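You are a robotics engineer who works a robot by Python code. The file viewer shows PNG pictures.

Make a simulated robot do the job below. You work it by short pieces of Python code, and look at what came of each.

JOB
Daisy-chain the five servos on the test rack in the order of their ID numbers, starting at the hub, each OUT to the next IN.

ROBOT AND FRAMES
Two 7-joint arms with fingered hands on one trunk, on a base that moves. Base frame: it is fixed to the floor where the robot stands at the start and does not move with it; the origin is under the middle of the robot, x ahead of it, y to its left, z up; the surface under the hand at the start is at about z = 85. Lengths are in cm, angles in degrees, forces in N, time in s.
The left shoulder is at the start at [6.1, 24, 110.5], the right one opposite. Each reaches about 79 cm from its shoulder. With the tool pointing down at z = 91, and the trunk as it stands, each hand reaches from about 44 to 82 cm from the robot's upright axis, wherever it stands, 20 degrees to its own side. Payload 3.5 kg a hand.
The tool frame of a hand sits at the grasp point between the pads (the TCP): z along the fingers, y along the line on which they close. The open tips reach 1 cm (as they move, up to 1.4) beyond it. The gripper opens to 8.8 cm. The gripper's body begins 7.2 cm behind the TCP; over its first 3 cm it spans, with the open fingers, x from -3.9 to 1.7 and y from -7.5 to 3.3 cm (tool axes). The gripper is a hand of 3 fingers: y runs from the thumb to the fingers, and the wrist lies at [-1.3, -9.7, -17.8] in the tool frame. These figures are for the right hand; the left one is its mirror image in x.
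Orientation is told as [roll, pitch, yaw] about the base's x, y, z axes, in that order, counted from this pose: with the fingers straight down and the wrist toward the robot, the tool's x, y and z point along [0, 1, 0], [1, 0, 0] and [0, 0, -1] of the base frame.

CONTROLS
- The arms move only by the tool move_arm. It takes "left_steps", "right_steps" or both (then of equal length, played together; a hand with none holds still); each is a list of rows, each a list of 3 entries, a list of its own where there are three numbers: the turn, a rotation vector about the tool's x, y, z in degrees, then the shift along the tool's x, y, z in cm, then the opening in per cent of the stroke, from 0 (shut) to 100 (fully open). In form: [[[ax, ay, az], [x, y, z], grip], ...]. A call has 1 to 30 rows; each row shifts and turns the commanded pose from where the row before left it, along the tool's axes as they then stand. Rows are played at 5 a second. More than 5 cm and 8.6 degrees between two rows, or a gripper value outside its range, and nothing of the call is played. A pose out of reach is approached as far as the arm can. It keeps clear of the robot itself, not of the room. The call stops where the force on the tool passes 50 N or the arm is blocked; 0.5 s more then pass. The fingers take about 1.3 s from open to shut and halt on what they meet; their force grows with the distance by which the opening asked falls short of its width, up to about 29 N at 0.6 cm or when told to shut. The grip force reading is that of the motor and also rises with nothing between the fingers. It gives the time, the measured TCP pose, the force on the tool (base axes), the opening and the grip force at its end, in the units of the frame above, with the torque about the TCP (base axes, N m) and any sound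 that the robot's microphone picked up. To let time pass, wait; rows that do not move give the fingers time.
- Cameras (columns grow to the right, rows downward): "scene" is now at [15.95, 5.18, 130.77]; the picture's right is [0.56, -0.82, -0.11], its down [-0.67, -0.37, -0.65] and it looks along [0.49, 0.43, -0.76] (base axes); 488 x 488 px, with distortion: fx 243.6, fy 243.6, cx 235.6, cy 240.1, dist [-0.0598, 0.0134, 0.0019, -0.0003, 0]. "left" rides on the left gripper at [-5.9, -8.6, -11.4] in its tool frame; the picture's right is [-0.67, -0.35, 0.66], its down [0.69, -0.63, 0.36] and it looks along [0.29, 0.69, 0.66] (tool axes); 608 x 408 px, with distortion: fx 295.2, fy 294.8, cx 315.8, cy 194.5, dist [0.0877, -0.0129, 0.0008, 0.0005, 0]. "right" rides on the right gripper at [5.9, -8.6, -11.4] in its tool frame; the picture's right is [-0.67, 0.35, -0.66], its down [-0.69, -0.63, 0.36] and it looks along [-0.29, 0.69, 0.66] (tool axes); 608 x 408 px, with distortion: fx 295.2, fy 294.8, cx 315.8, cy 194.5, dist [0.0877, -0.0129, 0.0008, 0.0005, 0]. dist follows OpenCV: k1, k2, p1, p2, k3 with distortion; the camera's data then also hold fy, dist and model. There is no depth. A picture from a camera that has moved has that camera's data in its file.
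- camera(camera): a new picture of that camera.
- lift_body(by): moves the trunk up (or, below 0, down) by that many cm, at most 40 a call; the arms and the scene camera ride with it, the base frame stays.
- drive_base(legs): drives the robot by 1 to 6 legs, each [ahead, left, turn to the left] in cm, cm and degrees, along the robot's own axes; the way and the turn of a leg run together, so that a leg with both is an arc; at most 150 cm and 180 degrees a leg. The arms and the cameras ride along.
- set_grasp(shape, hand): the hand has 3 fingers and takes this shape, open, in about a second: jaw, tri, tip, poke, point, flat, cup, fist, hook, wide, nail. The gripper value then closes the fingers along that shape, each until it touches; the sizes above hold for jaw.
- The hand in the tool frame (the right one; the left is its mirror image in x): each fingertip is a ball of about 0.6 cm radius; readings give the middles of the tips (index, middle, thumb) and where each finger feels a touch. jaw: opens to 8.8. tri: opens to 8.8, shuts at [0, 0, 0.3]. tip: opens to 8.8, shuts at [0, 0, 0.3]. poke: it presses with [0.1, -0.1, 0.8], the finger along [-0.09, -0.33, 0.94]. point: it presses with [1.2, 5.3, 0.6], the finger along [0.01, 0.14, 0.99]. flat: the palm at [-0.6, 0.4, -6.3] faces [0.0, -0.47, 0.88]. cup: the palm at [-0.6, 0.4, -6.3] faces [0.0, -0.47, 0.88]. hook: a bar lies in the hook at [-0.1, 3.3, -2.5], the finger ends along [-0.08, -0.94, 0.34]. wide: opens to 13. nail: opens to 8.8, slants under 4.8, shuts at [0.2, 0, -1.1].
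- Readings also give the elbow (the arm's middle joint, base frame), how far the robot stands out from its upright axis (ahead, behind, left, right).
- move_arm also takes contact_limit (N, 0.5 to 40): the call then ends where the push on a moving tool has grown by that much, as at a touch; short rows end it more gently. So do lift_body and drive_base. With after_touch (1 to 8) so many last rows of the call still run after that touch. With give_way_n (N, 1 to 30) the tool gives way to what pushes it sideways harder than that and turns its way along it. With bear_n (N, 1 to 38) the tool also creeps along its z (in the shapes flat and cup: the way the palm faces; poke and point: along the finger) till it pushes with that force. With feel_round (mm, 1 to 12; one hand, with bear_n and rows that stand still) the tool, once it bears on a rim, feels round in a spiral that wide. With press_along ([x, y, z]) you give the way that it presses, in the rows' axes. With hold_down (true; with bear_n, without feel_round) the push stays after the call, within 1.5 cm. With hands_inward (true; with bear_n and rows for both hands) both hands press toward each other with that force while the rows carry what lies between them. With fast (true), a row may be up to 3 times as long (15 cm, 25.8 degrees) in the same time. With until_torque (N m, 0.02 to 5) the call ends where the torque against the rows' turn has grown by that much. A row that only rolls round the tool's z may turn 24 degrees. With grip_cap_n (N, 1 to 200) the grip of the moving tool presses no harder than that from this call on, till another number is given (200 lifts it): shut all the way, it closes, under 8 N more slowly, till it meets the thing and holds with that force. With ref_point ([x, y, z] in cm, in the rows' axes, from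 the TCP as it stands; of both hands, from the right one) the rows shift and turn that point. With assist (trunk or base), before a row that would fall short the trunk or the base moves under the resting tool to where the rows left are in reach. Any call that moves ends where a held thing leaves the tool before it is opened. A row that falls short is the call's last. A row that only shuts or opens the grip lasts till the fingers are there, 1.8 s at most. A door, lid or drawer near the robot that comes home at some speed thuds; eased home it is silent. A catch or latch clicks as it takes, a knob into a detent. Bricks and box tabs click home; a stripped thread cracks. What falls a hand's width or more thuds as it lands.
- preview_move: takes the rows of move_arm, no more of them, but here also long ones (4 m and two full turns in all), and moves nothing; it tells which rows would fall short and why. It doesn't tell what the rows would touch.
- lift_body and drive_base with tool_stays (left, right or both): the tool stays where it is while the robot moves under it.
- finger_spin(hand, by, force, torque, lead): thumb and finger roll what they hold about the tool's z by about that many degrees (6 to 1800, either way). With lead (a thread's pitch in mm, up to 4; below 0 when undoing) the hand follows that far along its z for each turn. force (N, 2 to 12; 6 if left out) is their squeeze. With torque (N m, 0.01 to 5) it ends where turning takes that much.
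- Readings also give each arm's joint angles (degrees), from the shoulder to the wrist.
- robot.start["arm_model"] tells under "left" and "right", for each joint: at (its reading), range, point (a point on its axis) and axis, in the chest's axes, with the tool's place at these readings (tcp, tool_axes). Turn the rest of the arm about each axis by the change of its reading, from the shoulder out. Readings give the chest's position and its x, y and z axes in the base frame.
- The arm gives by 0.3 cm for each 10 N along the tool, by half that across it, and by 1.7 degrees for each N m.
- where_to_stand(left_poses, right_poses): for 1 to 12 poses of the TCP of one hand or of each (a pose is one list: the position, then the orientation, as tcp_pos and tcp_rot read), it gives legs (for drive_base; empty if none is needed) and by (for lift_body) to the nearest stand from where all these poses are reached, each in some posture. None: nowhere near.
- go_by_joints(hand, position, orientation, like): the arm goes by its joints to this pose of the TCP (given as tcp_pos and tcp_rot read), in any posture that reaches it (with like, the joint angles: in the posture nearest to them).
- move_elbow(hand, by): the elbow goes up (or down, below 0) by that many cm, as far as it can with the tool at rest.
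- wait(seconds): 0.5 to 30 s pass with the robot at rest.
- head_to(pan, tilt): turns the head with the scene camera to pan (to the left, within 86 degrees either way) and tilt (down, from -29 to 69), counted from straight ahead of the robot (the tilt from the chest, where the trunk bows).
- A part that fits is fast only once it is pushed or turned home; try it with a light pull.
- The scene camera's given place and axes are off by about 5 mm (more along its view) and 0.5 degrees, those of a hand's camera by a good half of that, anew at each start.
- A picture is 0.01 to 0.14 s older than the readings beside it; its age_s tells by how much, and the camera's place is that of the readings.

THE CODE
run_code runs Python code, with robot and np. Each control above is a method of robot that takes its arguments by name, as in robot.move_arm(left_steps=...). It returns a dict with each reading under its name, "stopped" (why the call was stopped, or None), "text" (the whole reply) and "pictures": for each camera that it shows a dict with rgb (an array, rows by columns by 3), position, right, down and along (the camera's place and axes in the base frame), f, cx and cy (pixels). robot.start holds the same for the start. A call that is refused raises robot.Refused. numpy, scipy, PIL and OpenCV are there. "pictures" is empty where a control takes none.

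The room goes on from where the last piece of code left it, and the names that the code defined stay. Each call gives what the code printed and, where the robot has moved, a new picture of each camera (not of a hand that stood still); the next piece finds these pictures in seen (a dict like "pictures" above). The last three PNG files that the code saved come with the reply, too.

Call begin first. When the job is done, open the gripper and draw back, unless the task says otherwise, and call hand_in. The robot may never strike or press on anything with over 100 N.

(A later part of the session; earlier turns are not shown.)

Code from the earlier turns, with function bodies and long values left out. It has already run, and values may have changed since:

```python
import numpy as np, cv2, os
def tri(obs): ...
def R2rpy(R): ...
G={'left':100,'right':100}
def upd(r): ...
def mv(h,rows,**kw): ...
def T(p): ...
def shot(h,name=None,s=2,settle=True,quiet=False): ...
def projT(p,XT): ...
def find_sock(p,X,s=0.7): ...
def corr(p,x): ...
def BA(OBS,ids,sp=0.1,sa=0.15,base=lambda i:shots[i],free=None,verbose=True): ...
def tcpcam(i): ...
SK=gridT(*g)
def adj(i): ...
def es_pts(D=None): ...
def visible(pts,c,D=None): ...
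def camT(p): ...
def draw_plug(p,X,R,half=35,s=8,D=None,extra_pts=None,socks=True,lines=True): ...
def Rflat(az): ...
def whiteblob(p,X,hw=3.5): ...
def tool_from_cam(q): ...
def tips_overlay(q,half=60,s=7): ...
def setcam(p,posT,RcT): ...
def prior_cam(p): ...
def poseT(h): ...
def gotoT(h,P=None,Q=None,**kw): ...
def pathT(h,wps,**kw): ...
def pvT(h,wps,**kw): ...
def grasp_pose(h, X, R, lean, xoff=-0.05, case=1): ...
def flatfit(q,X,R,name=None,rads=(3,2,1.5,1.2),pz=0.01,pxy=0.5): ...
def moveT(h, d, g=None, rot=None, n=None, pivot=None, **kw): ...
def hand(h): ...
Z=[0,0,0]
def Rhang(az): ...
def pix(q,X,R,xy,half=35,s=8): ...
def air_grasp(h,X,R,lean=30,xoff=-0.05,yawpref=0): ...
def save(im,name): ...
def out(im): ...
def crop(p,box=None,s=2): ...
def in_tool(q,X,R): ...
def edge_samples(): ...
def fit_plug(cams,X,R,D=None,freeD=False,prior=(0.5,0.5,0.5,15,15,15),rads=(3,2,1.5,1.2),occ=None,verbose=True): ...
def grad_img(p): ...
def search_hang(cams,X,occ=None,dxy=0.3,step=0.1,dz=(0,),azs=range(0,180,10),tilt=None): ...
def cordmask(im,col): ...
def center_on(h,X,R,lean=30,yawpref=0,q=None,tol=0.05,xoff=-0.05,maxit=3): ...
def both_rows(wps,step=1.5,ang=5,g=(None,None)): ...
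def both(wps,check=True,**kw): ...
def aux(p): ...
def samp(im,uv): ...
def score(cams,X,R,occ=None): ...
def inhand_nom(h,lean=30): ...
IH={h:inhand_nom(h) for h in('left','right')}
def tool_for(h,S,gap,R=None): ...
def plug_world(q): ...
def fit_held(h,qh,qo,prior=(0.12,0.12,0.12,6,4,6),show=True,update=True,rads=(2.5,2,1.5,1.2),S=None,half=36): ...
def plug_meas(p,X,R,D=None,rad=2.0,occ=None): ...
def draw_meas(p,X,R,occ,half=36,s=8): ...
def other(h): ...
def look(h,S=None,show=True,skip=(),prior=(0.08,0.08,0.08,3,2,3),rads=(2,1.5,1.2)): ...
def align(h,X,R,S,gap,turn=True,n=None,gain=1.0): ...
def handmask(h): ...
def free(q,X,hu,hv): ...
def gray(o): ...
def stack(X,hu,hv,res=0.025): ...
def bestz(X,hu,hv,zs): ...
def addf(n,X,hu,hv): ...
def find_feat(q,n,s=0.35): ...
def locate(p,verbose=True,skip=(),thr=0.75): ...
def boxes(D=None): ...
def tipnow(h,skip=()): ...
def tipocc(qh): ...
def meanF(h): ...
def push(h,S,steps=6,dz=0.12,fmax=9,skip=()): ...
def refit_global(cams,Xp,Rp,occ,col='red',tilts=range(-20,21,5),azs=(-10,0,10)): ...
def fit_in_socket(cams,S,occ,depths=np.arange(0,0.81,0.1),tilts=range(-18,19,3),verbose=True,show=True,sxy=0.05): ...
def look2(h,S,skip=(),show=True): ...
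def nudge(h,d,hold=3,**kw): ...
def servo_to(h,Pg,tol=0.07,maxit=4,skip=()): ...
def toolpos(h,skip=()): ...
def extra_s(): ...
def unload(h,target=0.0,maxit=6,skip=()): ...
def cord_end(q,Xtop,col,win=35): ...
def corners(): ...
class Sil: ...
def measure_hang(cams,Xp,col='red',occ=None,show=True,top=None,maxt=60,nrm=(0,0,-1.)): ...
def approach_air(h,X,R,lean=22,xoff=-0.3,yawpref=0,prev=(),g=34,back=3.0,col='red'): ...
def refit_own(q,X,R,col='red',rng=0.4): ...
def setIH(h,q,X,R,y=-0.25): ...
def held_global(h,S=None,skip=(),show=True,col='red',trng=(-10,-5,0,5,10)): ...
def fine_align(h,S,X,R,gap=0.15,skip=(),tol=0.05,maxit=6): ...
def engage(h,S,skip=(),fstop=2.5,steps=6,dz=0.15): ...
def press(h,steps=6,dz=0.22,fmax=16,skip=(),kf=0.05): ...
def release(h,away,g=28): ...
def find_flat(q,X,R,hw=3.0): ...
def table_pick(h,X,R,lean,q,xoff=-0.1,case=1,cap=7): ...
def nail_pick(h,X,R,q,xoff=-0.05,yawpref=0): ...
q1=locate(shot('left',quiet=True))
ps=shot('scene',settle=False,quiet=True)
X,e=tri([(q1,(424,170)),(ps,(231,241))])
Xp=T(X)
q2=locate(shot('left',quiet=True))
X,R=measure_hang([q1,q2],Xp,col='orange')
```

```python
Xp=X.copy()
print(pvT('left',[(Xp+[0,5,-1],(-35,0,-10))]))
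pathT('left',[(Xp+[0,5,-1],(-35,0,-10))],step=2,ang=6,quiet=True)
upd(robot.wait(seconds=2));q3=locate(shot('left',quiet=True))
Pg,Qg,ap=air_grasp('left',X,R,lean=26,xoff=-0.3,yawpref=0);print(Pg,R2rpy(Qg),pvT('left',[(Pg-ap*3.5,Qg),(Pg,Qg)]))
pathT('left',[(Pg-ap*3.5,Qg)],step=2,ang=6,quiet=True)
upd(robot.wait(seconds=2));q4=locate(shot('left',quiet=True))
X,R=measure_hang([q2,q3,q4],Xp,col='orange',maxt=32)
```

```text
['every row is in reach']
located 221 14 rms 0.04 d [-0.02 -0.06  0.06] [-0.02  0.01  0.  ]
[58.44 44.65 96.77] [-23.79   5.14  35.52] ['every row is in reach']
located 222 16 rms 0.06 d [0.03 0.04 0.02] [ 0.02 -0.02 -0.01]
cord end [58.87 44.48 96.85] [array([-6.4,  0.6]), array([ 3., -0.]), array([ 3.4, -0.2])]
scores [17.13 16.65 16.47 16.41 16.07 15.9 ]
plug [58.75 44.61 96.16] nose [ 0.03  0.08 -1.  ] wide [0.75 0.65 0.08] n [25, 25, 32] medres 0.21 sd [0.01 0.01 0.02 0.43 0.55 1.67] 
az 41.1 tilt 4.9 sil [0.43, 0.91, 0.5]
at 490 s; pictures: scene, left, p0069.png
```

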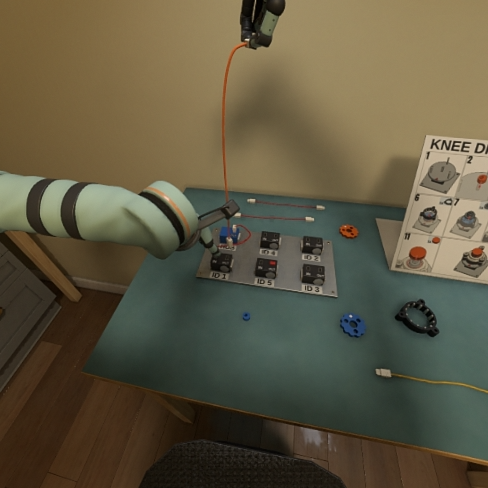

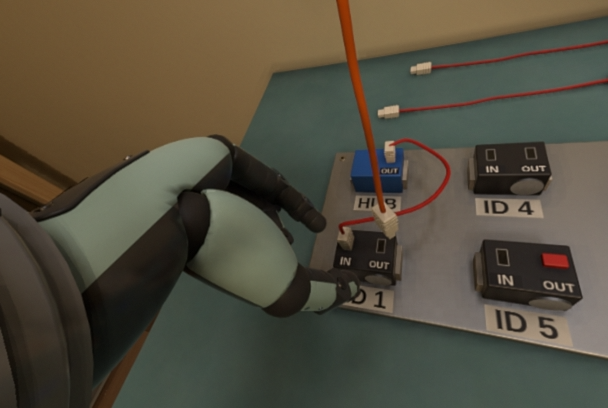

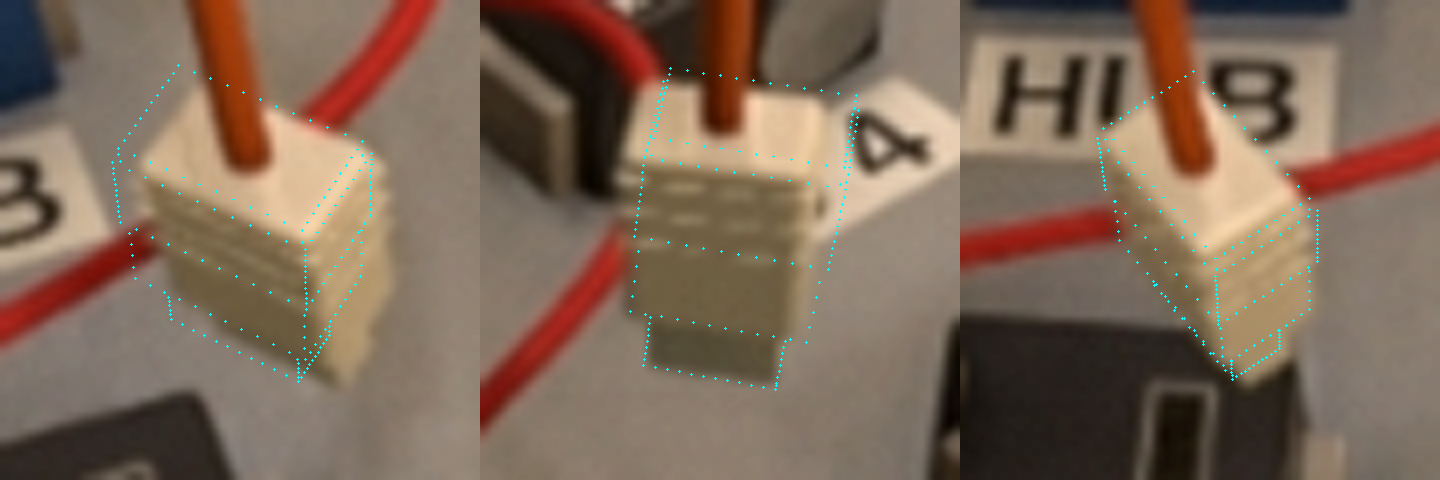

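```python
for q in (q1,q2,q3,q4):
    print(T(np.array(q['rd']['right_tcp_pos'])),q['rd']['right_tcp_rot'],q['rd'].get('chest_position',None), q['rd']['time'] if 'time' in q['rd'] else None)
print([k for k in q4['rd']])
for k in range(6):
    q=shot('left',quiet=True);print(cord_end(locate(q,False),X+[0,0,0.8],'orange'))
```

```text
[ 61.07  40.88 127.43] [15.1, -0.3, 46.5] None None
[ 61.01  41.01 127.52] [15.1, -0.3, 46.5] None None
[ 61.14  41.08 127.45] [15.1, -0.3, 46.5] None None
[ 61.14  41.04 127.46] [15.1, -0.3, 46.5] None None
['stopped', 'text', 'clock', 'left_tcp_pos', 'left_tcp_rot', 'left_force', 'left_moment', 'left_opening', 'left_gripper_force', 'left_shape', 'left_fingertips', 'left_joint angles', 'left_elbow', 'right_tcp_pos', 'right_tcp_rot', 'right_force', 'right_moment', 'right_opening', 'right_gripper_force', 'right_shape', 'right_fingertips', 'right_joint angles', 'right_elbow', 'trunk travel left (down, up)', 'robot x, y, heading', 'stands out', 'chest position', 'chest axes', 'head pan, tilt', 'cut short', 'right hand out of reach, approached as far as the arm can', "right joints allow a turn about the tool's z of", "left joints allow a turn about the tool's z of", 'left_mean force', 'right_mean force', 'left_touch', 'stopped in row 7 (left hand)', 'stopped in row 2 (left hand)', 'right_touch', 'stopped in row 6 (right hand)', 'heard', 'stopped in row 4 (right hand)']
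[382.44 209.83]
[382.58 209.84]
[382.58 209.84]
[382.32 209.84]
[382.32 209.84]
[382.32 209.84]
at 493 s; pictures: scene
```

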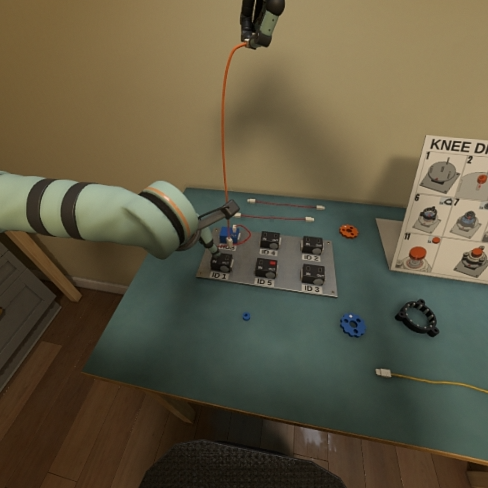

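```python
q5=locate(shot('left',quiet=True))
X,R=measure_hang([q3,q5],X,col='orange',maxt=32)
```

```text
located 229 16 rms 0.06 d [0.04 0.04 0.02] [ 0.02 -0.02 -0.01]
cord end [58.86 44.65 96.92] [array([0.6, 0.6]), array([-0.1, -0.8])]
scores [14.19 14.03 14.   13.15 11.5  11.16]
plug [58.92 44.63 95.97] nose [-0.01 -0.05 -1.  ] wide [ 0.8   0.6  -0.04] n [31, 35] medres 0.14 sd [0.02 0.01 0.02 0.46 0.49 1.5 ] 
az 37.0 tilt 2.9 sil [0.9, 0.52]
at 494 s; pictures: scene, p0070.png
```

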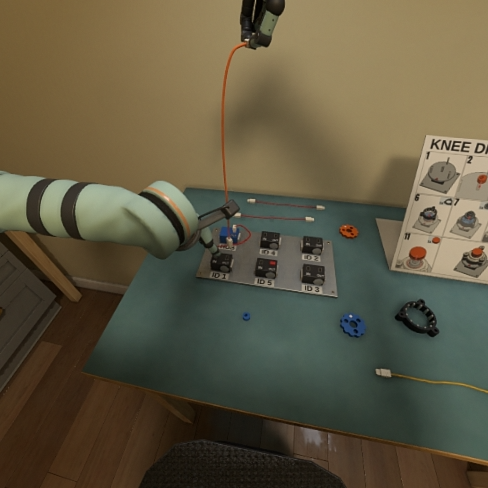

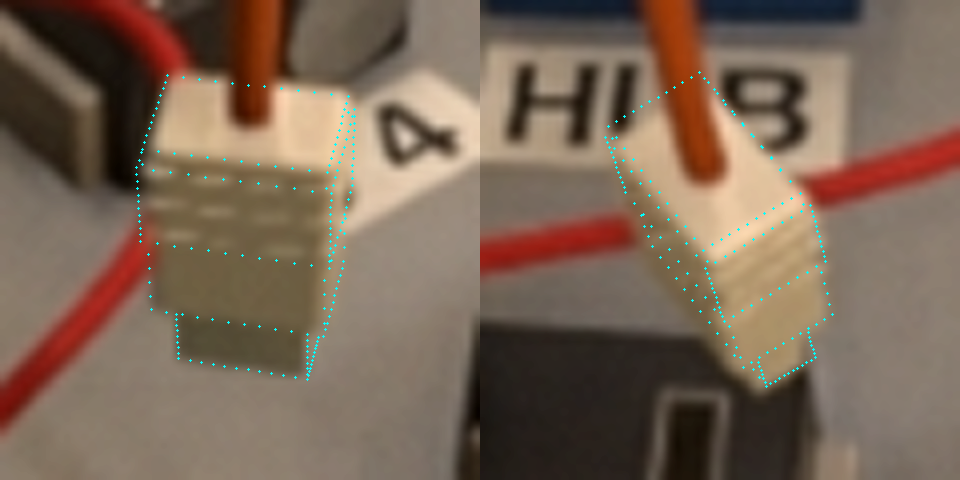

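```python
Xa,Ra=X.copy(),R.copy()
q,X3,R3=center_on('left',X,R,lean=26,xoff=-0.3,yawpref=0,q=q5)
X4,R4=refit_own(q,X3,R3,col='orange')
print(in_tool(q,X4,R4))
out(np.hstack([draw_plug(q,X3,R3,half=40),draw_plug(q,X4,R4,half=40)]));hand('left')
```

```text
it 0 nobs 14 plug shift [0.01 0.01 0.  ] left to go [ 0.07  0.03 -0.  ] in tool [0.11 0.08 0.6 ]
cord end shift [-0.07 -0.03  0.05]
plug [58.83 44.63 95.97] nose [ 0.03 -0.05 -1.  ] wide [0.87 0.49 0.  ] n [22] medres 0.11 sd [0.02 0.01 0.02 1.06 0.81 1.29] 
(array([ 0.15, -0.  ,  0.58]), array([[ 0.41, -0.14, -0.9 ],
       [ 0.03,  0.99, -0.14],
       [ 0.91,  0.03,  0.41]]))
left T [58.74 44.81 96.48] rpy [-27.7   2.3  36.9] F [-0.54 -0.54  0.9 ] M [-0.01  0.06 -0.01] op 2.61 gf 0.0 tips [[-0.11, 1.94, 0.4], [-0.02, -2.13, 0.38]] stop None ['left_mean force: [0.05, 0.05, -0.25]', 'right_mean force: [0.21, -0.45, 0.23]', 'right_touch: [[0.33, 0.39, -1.07], -, [0.18, -0.84, -1.06]]']
at 496 s; pictures: scene, left, p0071.png
```

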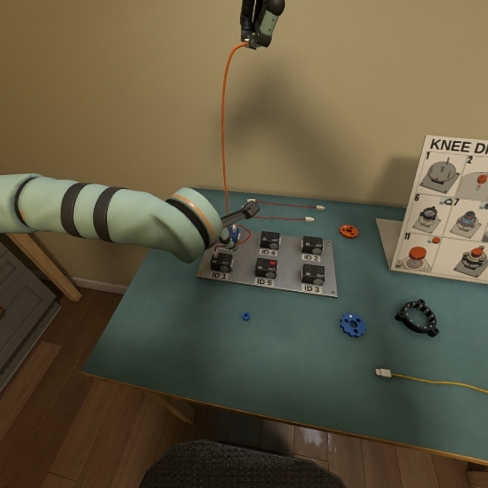

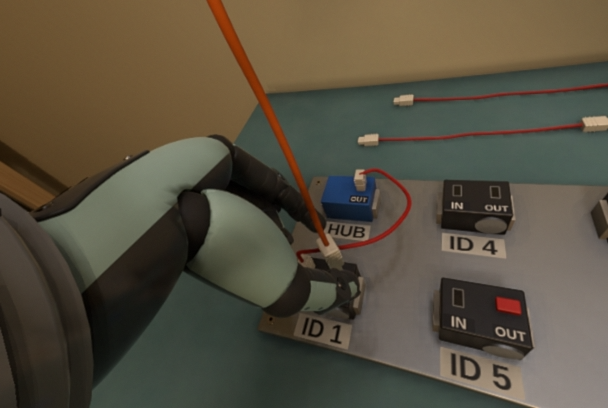

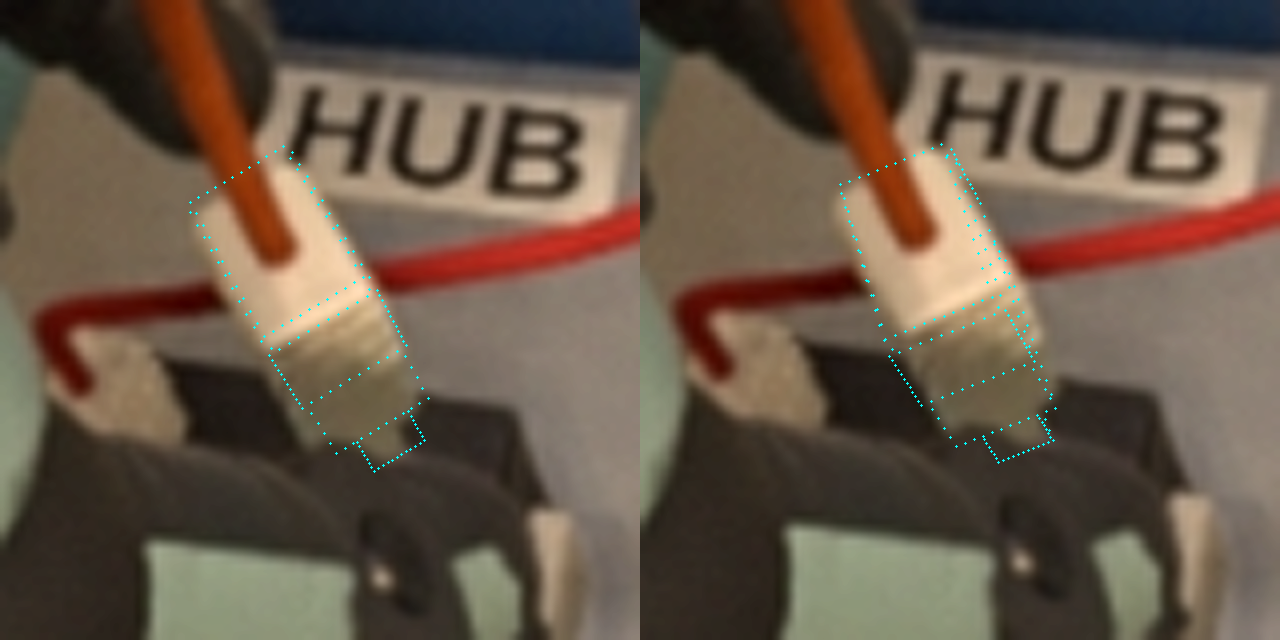

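```python
r=mv('left',[[Z,Z,0]]*4,grip_cap_n=7);hand('left')
q=locate(shot('left',quiet=True),False)
P,Q=tool_from_cam(q);Xc=X3+Q[:,1]*(-0.25-in_tool(q,X3,R3)[0][1])
X5,R5,_=fit_plug([q],Xc,R3,prior=(0.08,0.08,0.05,3,3,5),occ=tipocc(q),rads=(2.5,2,1.5,1.2))
print(in_tool(q,X5,R5));setIH('left',q,X5,R5)
out(np.hstack([draw_plug(q,X5,R5,half=40),draw_plug(q,X5,R5,half=40,lines=False)]))
```

```text
left T [58.73 44.81 96.48] rpy [-27.7   2.2  36.9] F [-0.56  0.22 -0.8 ] M [ 0.01 -0.01  0.02] op 0.52 gf 6.6 tips [[-0.08, 0.91, 0.37], [-0.06, -0.94, 0.27]] stop None ['left_mean force: [-0.14, -0.08, 0.23]', 'left_touch: [[-0.09, 0.59, 0.36], -, [0.01, -0.6, 0.33]]', 'right_mean force: [0.18, 0.07, 0.17]', 'right_touch: [[0.34, 0.42, -1.04], -, [0.21, -0.85, -1.11]]']
plug [58.67 44.44 95.98] nose [-0.   -0.07 -1.  ] wide [ 0.77  0.63 -0.04] n [2] medres 0.11 sd [0.07 0.06 0.05 2.88 2.93 4.78] 
(array([ 0.09, -0.25,  0.61]), array([[ 0.42,  0.04, -0.91],
       [-0.  ,  1.  ,  0.04],
       [ 0.91, -0.01,  0.42]]))
at 498 s; pictures: scene, left, p0072.png
```

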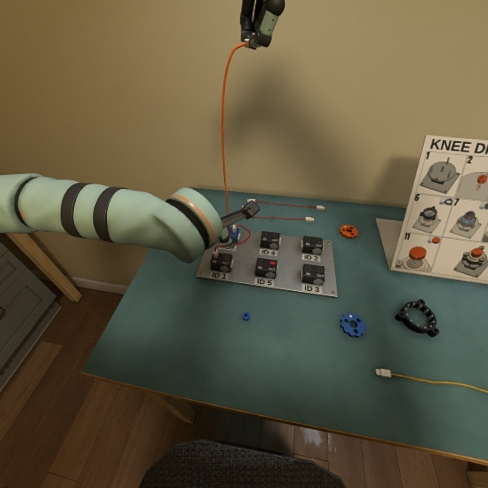

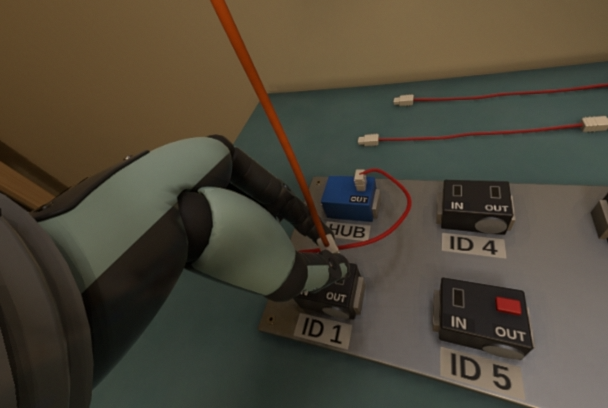

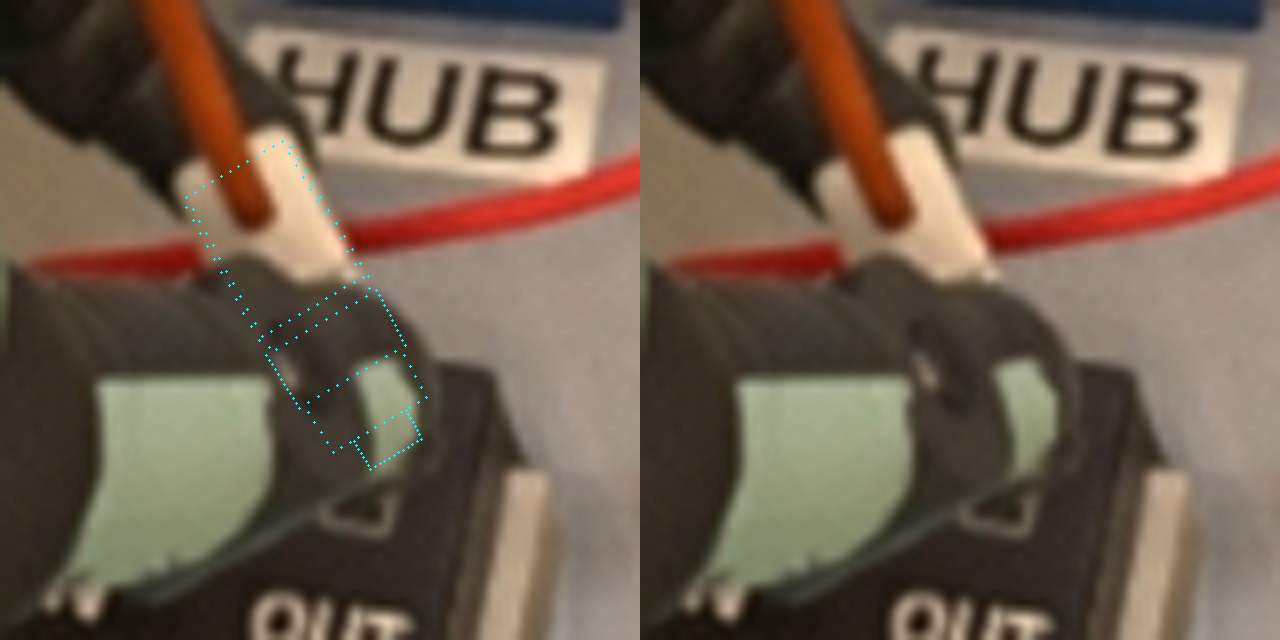

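```python
x,Ri=IH['left'];x[1]=0;IH['left']=(x,Ri)
WS=[(((58.5,48,101),(-22,0,25)),((60,34,124),(18,0,20))),
    (((58,52,112),(-12,0,10)),((58,29,112),(25,0,10))),
    (((59,48,122),(-3,0,0)),((58,32,103),(35,0,5))),
    (((60,43,126),(0,0,0)),((59,35,98.5),(42,0,0)))]
rows=both_rows(WS);print(len(rows['left']))
for i in range(0,1):
    print(robot.preview_move(left_steps=rows['left'][:30],right_steps=rows['right'][:30])['text'][:300])
print(pvT('left',[w[0] for w in WS]),pvT('right',[w[1] for w in WS]))
```

```text
28
every row is in reach
left fingertips at the last pose, as now bent (base frame): [[40.9, 62.3, 125.8], [39.4, 62.6, 131.1], [39.1, 61.7, 125.9]]
right fingertips at the last pose, as now bent (base frame): [[43.0, 54.0, 99.6], [43.2, 50.6, 101.6], [41.1, 53.1, 99.6]]
['every row is in reach'] ['every row is in reach']
at 498 s; pictures: scene
```

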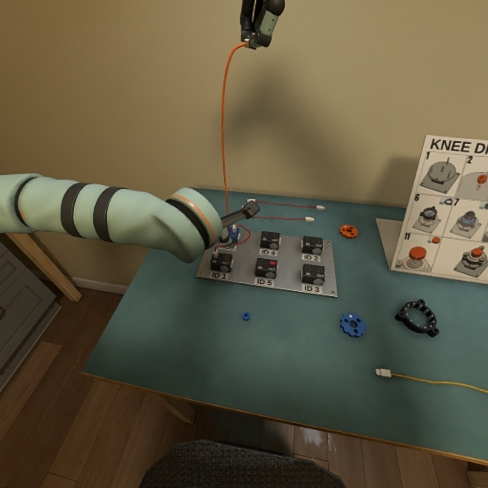

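```python
r=both(WS[:3],step=1.2,ang=4)
```

```text
left [ 59.02  47.88 122.17] [-3.3 -0.1  0.4] op 0.52 gf 7.1 elbow [ 37.11  73.98 128.43] [[-0.06, 0.61, 0.41], None, [0.06, -0.6, 0.33]]
right [ 57.99  32.15 102.96] [34.9  0.2  5.2] op 0.72 gf 4.6 elbow [ 39.18  -6.3  123.11] [[0.16, 0.39, -0.99], None, [0.19, -0.74, -1.04]]
at 505 s; pictures: scene, right, left
```

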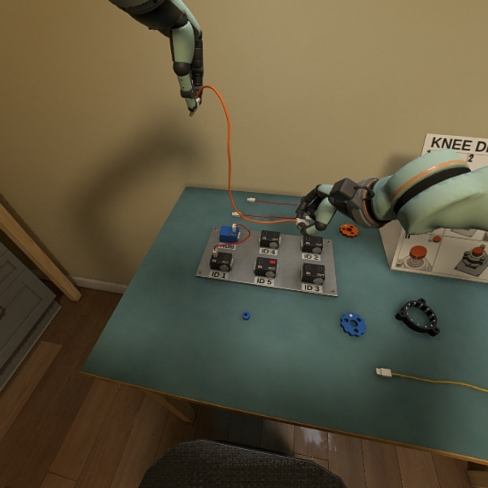

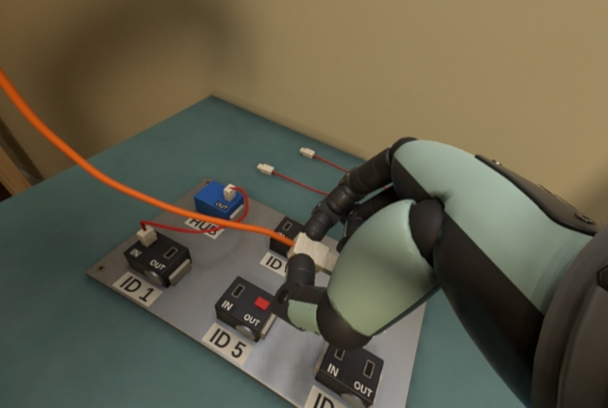

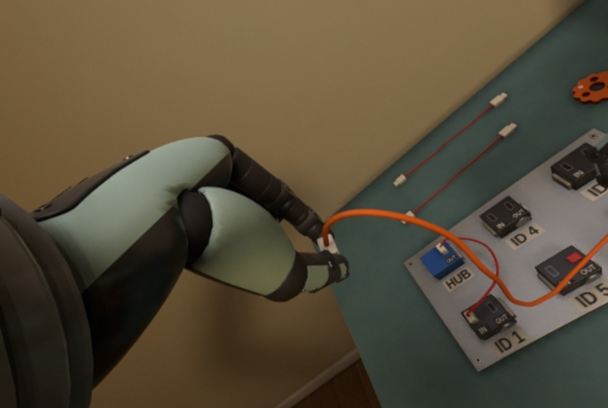

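```python
r=both([(((60,43,125.5),(0,0,0)),((59,35,99),(42,0,0)))],step=1.0,ang=4)
a=shot('scene',quiet=True);out(cv2.resize(a['rgb'][:330,100:430],None,fx=2.5,fy=2.5))
```

```text
left [ 59.97  42.95 125.53] [ 0.  -0.1 -0.1] op 0.52 gf 6.9 elbow [ 38.85  67.85 131.46] [[-0.11, 0.62, 0.31], None, [0.07, -0.63, 0.3]]
right [59.08 34.77 99.1 ] [41.9 -0.1 -0.1] op 0.7 gf 5.2 elbow [ 41.63  -5.02 118.43] [[0.29, 0.46, -1.16], None, [0.11, -0.72, -1.03]]
at 508 s; pictures: scene, right, left, p0073.png
```

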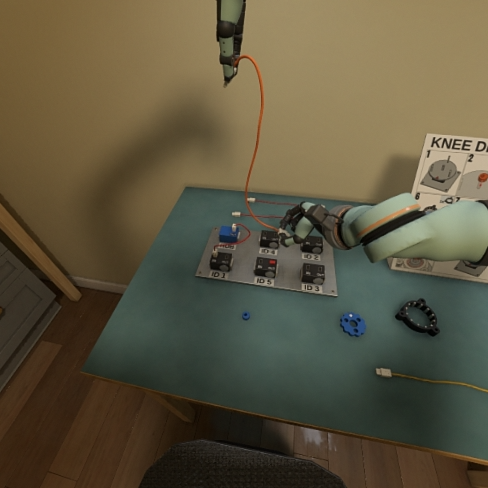

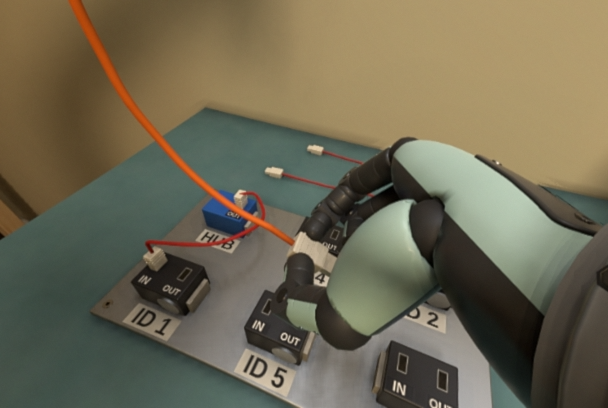

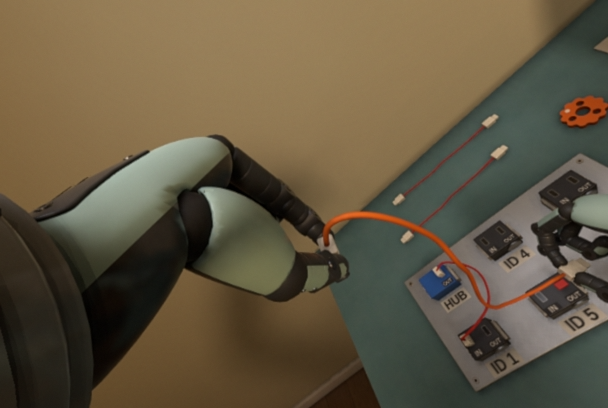

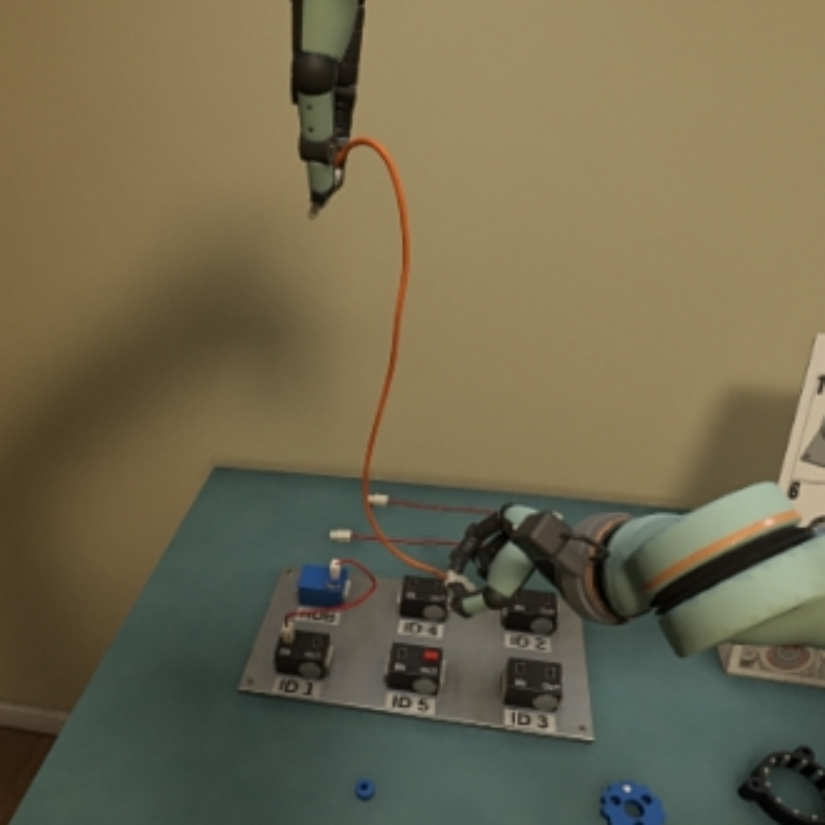

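```python
moveT('left',[0,0,1.2],n=3)
mv('right',[[Z,Z,45]]*3)
pathT('right',[((59,27,101),(30,0,10))],step=2,ang=5,quiet=True)
upd(robot.set_grasp(shape='tip',hand='right'));G['right']=100
mv('right',[[Z,Z,34]]*2);upd(robot.wait(seconds=6));hand('right');hand('left')
```

```text
right T [ 58.81  27.17 101.12] rpy [30.   0.2  9.7] F [-0.24 -0.34  0.2 ] M [-0.02 -0.    0.01] op 2.85 gf 0.0 tips [[0.0, 2.09, 0.45], [-0.04, -2.04, 0.32]] stop None ['left_mean force: [0.07, 0.09, -0.12]', 'left_touch: [[-0.1, 0.62, 0.43], -, [0.04, -0.63, 0.3]]', 'right_mean force: [0.07, -0.05, 0.05]']
left T [ 60.07  42.93 126.76] rpy [ 0.  -0.1 -0.1] F [-0.83 -0.75 -0.6 ] M [ 0.   -0.02 -0.02] op 0.52 gf 6.9 tips [[-0.08, 0.91, 0.37], [-0.06, -0.94, 0.27]] stop None ['left_mean force: [0.07, 0.09, -0.12]', 'left_touch: [[-0.1, 0.62, 0.43], -, [0.04, -0.63, 0.3]]', 'right_mean force: [0.07, -0.05, 0.05]']
at 521 s; pictures: scene, right, left
```

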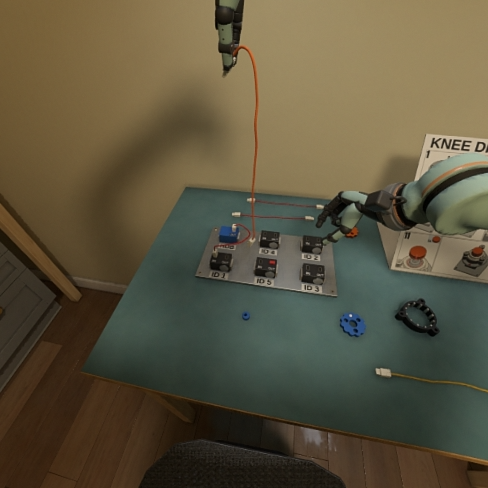

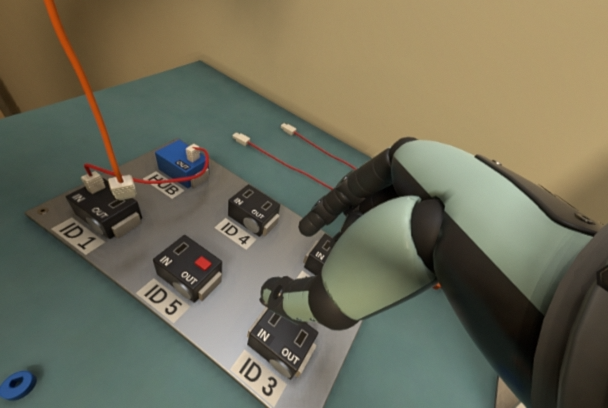

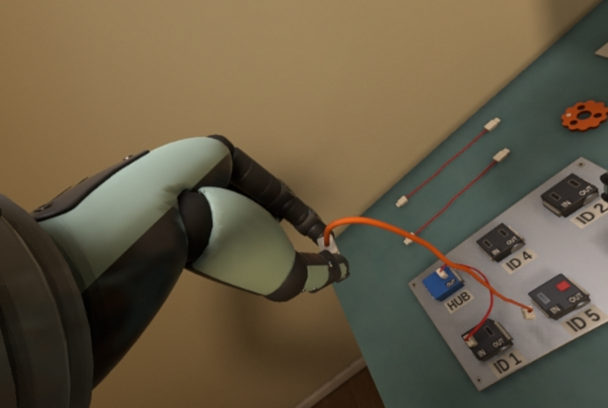

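```python
def two_view(h,Xp,col,views=((35,20),(22,-15)),d=5.0,wait=2,maxt=40):
    s=1 if h=='right' else -1;qs=[]
    for k,(ro,ya) in enumerate(views):
        P=Xp+Rflat(s*ya)@[0,-s*d,0]+[0,0,0.5 if k else -0.5];w=[(P,(s*ro,0,s*ya))]
        t=pvT(h,w)
        if 'every row' not in t[0]: print(t);return None
        pathT(h,w,step=2,ang=6,quiet=True,g=34);upd(robot.wait(seconds=wait));qs.append(locate(shot(h,quiet=True)))
        print('holder',poseT(other(h))[0])
    X,R=measure_hang(qs,Xp,col=col,maxt=maxt);return X,R,qs
ps=shot('scene',quiet=True);pr=locate(shot('right',settle=False,quiet=True),False);pl=locate(shot('left',settle=False,quiet=True),False)
X,e=tri([(ps,(252,241)),(pr,(123,189)),(pl,(528,314))]);Xp=T(X);print(Xp,e)
X,R,qs=two_view('right',Xp,'orange')
```

```text
[58.51 40.19 96.86] [array([1.3, 1.8]), array([-2.4, -4. ]), array([-2.2, -1. ])]
located 236 14 rms 0.06 d [ 0.    0.08 -0.03] [-0.03 -0.04  0.02]
holder [ 59.89  43.17 126.63]
located 237 17 rms 0.05 d [-0.02 -0.04 -0.  ] [ 0.01 -0.08  0.02]
holder [ 59.9   43.22 126.63]
cord end [59.17 39.74 96.93] [array([-2.3,  4. ]), array([ 0.6, -4.4])]
scores [9.44 9.33 8.76 8.28 8.21 7.87]
plug [58.95 39.98 96.17] nose [-0.16  0.47 -0.87] wide [ 0.97 -0.09 -0.23] n [30, 23] medres 0.20 sd [0.01 0.01 0.03 0.72 0.94 1.15] 
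az -5.4 tilt 30.1 sil [0.49, 0.6]
at 529 s; pictures: scene, right, p0074.png
```

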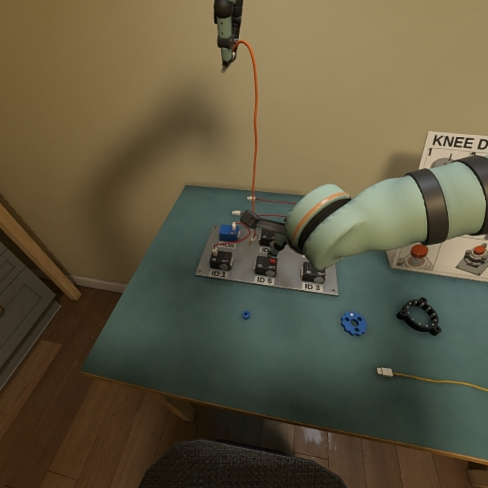

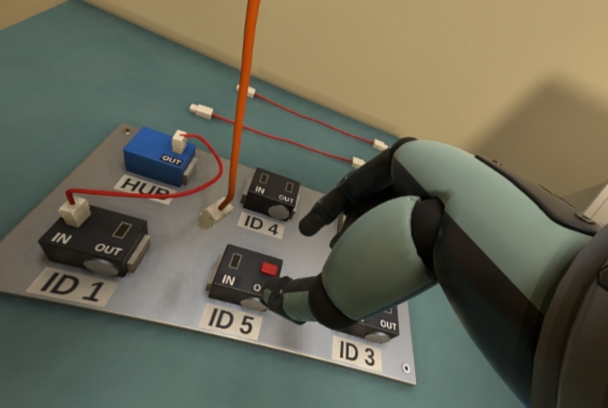

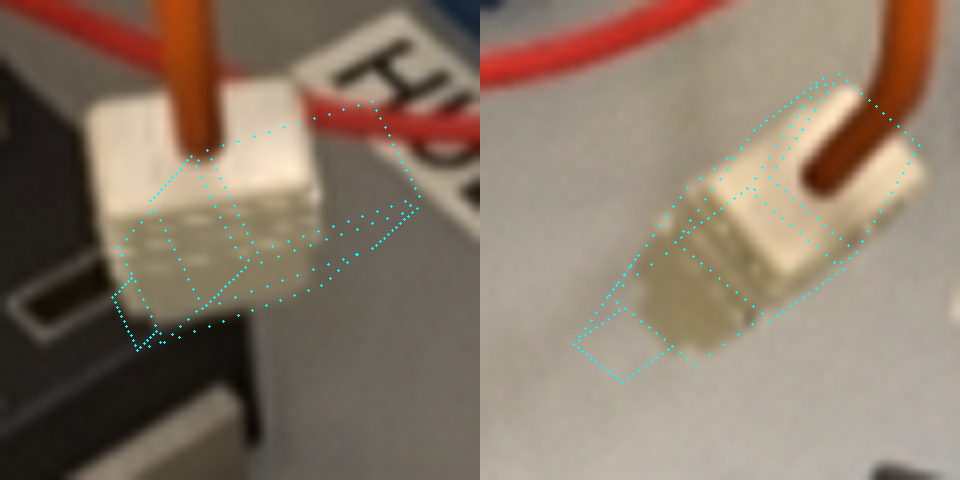

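```python
def crop2px(q,X,xy,half=30,s=8):
    c=projT(q,X)[0];return np.array([int(c[0])-half,int(c[1])-half])+ (np.array(xy)+0.5)/s-0.5
u1=crop2px(qs[0],X,(205,148));u2=crop2px(qs[1],X,(338,182))
Xt,e=tri([(qs[0],u1),(qs[1],u2)]);print(T(Xt),e)
X,R=measure_hang(qs,X,col='orange',top=T(Xt),maxt=40)
```

```text
[58.44 39.47 97.92] [array([-0.,  0.]), array([ 0., -0.])]
scores [12.83 11.38 11.24 10.91 10.16  9.63]
plug [58.43 39.79 97.05] nose [ 0.11  0.26 -0.96] wide [-0.88  0.48  0.02] n [26, 33] medres 0.18 sd [0.02 0.01 0.02 0.42 0.52 1.2 ] 
az 151.6 tilt 16.3 sil [0.59, 0.58]
at 529 s; pictures: p0075.png
```

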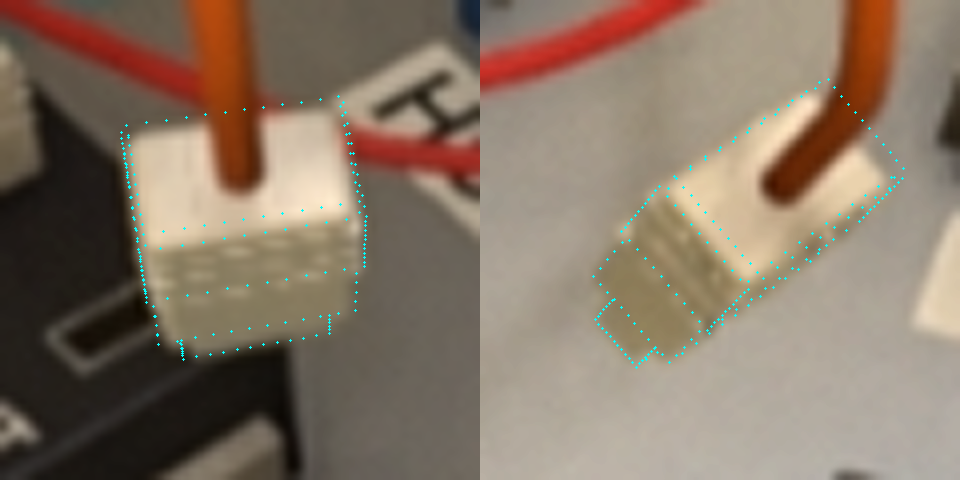

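```python
def crop2px(q,X,R,xy,half=30,s=8):
    c=projT(q,X+R[:,0]*0.4)[0];return np.array([int(c[0]-half),int(c[1]-half)])+ (np.array(xy)+0.5)/s-0.5
def take_air(h,X,R,qs,lean=26,xoff=-0.3,yawpref=0,col='red'):
    Pg,Qg,ap=air_grasp(h,X,R,lean=lean,xoff=xoff,yawpref=yawpref);t=pvT(h,[(Pg-ap*3,Qg),(Pg,Qg)]);print(Pg,R2rpy(Qg),t)
    if 'every row' not in t[0]: return None
    pathT(h,[(Pg-ap*3,Qg)],step=2,ang=6,quiet=True,g=34);upd(robot.wait(seconds=1.5));q1=locate(shot(h,quiet=True),False)
    X2,R2,_=fit_plug([q1]+list(qs),X,R,prior=(0.15,0.15,0.15,4,4,6),rads=(2.5,2,1.5,1.2),occ=[tipocc(q1)]+[None]*len(qs))
    q,X3,R3=center_on(h,X2,R2,lean=lean,xoff=xoff,yawpref=yawpref,q=q1);print('holder',poseT(other(h))[0])
    out(np.hstack([draw_plug(q1,X2,R2,half=36),draw_plug(q,X3,R3,half=36)]));return X3,R3,q
X3,R3,q=take_air('right',X,R,qs,col='orange')
```

```text
[58.3  39.52 97.58] [ 42.2    1.33 -28.4 ] ['every row is in reach']
plug [58.42 39.75 97.1 ] nose [ 0.13  0.25 -0.96] wide [-0.88  0.48  0.01] n [39, 23, 28] medres 0.20 sd [0.01 0.01 0.02 0.4  0.5  0.9 ] 
it 0 nobs 11 plug shift [0. 0. 0.] left to go [0.05 0.06 0.04] in tool [-0.05  0.01  0.61]
it 1 nobs 11 plug shift [-0. -0.  0.] left to go [0.05 0.06 0.04] in tool [-0.05  0.02  0.61]
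it 2 nobs 11 plug shift [ 0. -0.  0.] left to go [ 0.05 -0.03 -0.01] in tool [-0.15  0.06  0.6 ]
holder [ 59.97  43.18 126.68]
at 537 s; pictures: scene, right, p0076.png
```

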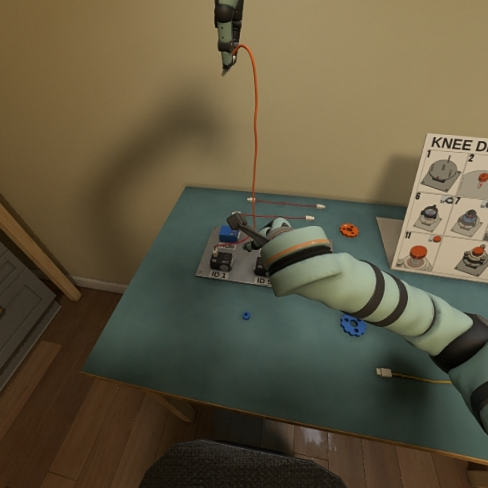

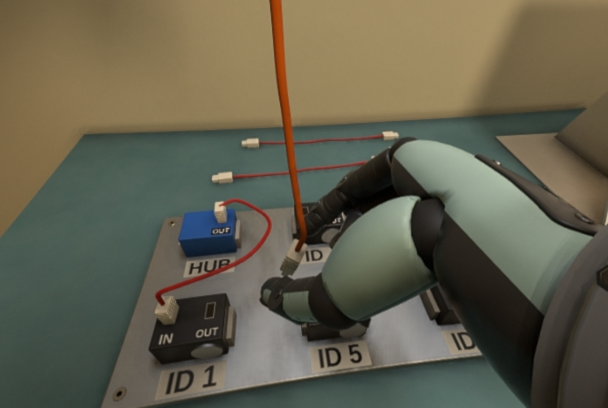

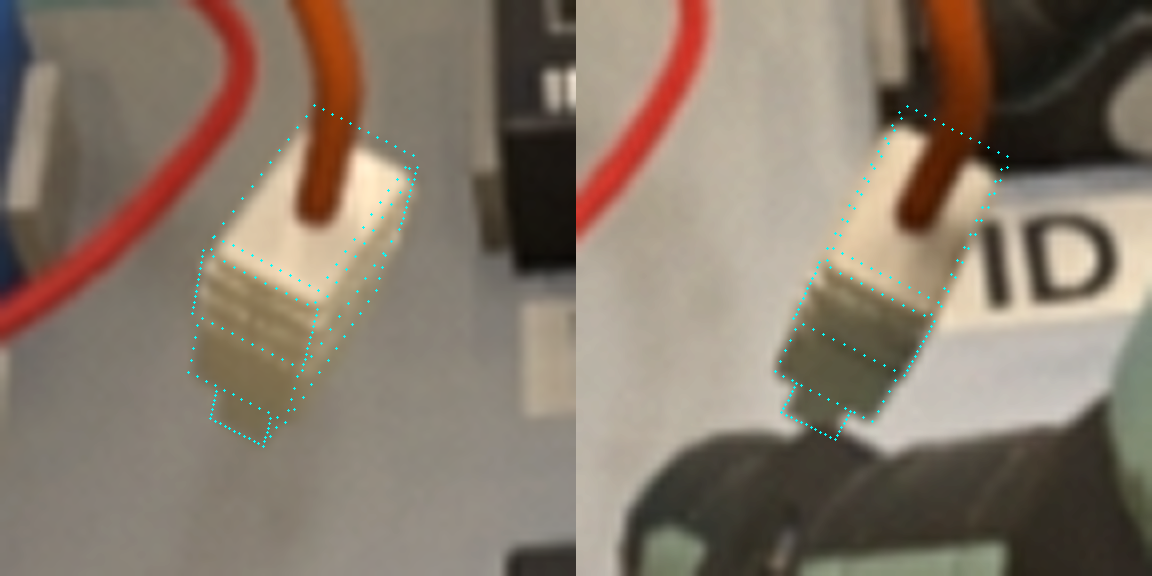

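```python
def close_air(h,X,R,q):
    x,Ri=in_tool(q,X,R);r=mv(h,[[Z,Z,0]]*4,grip_cap_n=7);hand(h)
    t=[a for a in r[h+'_touch'] if a is not None];y=np.mean([a[1] for a in t]);print('touch gap',abs(t[0][1]-t[-1][1]),'y',y)
    setIH(h,q,X,R,y=y);q=locate(shot(h,quiet=True),False);Xw,Rw=plug_world(q)
    out(np.hstack([draw_plug(q,Xw,Rw,half=36),draw_plug(q,Xw,Rw,half=36,lines=False)]));return q
q=close_air('right',X3,R3,q);print(IH)
```

```text
right T [58.21 39.49 97.63] rpy [ 42.5   0.7 -28.8] F [ 0.44  0.58 -0.3 ] M [ 0.02 -0.02  0.02] op 0.66 gf 7.4 tips [[0.08, 0.76, 0.32], [-0.02, -1.11, 0.22]] stop None ['left_mean force: [-0.03, 0.18, -0.13]', 'left_touch: [[-0.09, 0.58, 0.38], -, [-0.11, -0.55, 0.25]]', 'right_mean force: [-0.02, -0.01, -0.07]', 'right_touch: [[0.16, 0.49, 0.46], -, [0.02, -0.66, 0.27]]']
touch gap 1.15 y -0.08500000000000002
{'left': (array([0.09, 0.  , 0.61]), array([[ 0.42,  0.04, -0.91],
       [-0.  ,  1.  ,  0.04],
       [ 0.91, -0.01,  0.42]])), 'right': (array([-0.15, -0.09,  0.6 ]), array([[-0.44,  0.  , -0.9 ],
       [-0.01,  1.  ,  0.01],
       [ 0.9 ,  0.01, -0.44]]))}
at 539 s; pictures: scene, right, p0077.png
```

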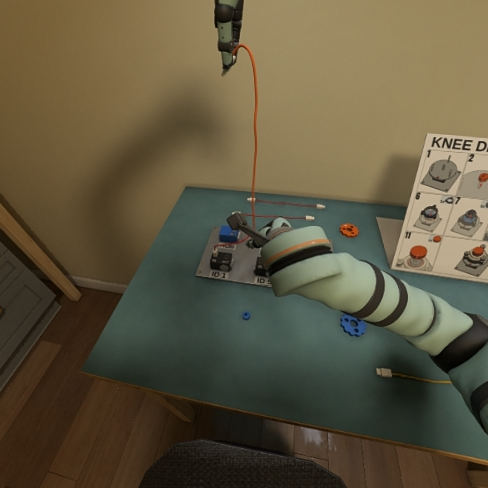

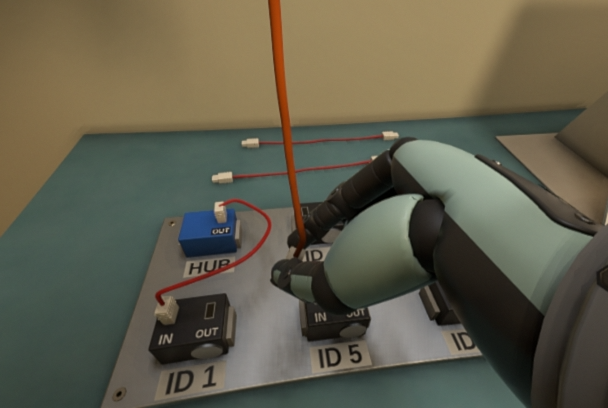

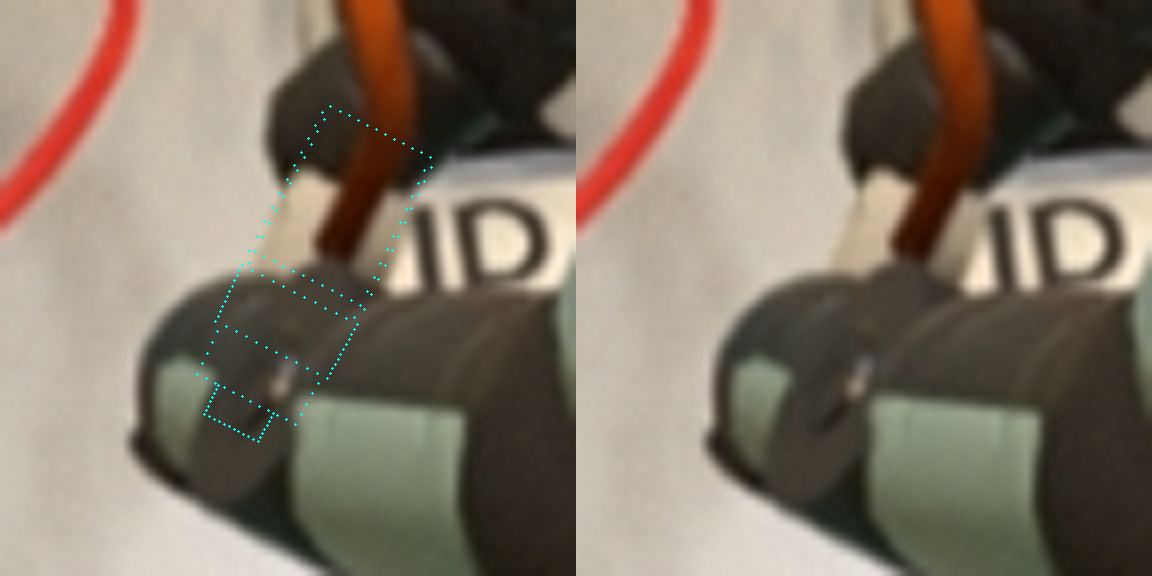

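```python
IH['right'][0][1]=-0.25
S=SK['s1o'].copy();Pr,Qr=tool_for('right',S,4.5);print(Pr,R2rpy(Qr))
WS=[(((61,49,120),(-8,0,-8)),((59,41.5,97.5),(35,0,-15))),
    (((61,56,109),(-18,0,-18)),(Pr+[0,-1,1],Qr)),
    ((S+[-0.5,11,6.5],(-25,0,-25)),(Pr,Qr))]
r=both(WS,step=1.2,ang=4)
```

```text
[60.72 45.73 95.33] [25.83 -0.44 -1.3 ]
left [59.87 56.87 95.32] [-24.9   0.1 -24.8] op 0.52 gf 7.2 elbow [ 30.66  84.91 110.13] [[-0.1, 0.56, 0.42], None, [0.0, -0.6, 0.33]]
right [60.93 45.59 95.43] [25.8 -0.3 -1.3] op 0.71 gf 6.8 elbow [ 44.66  10.77 100.89] [[0.13, 0.46, 0.41], None, [0.1, -0.67, 0.24]]
at 547 s; pictures: scene, right, left
```

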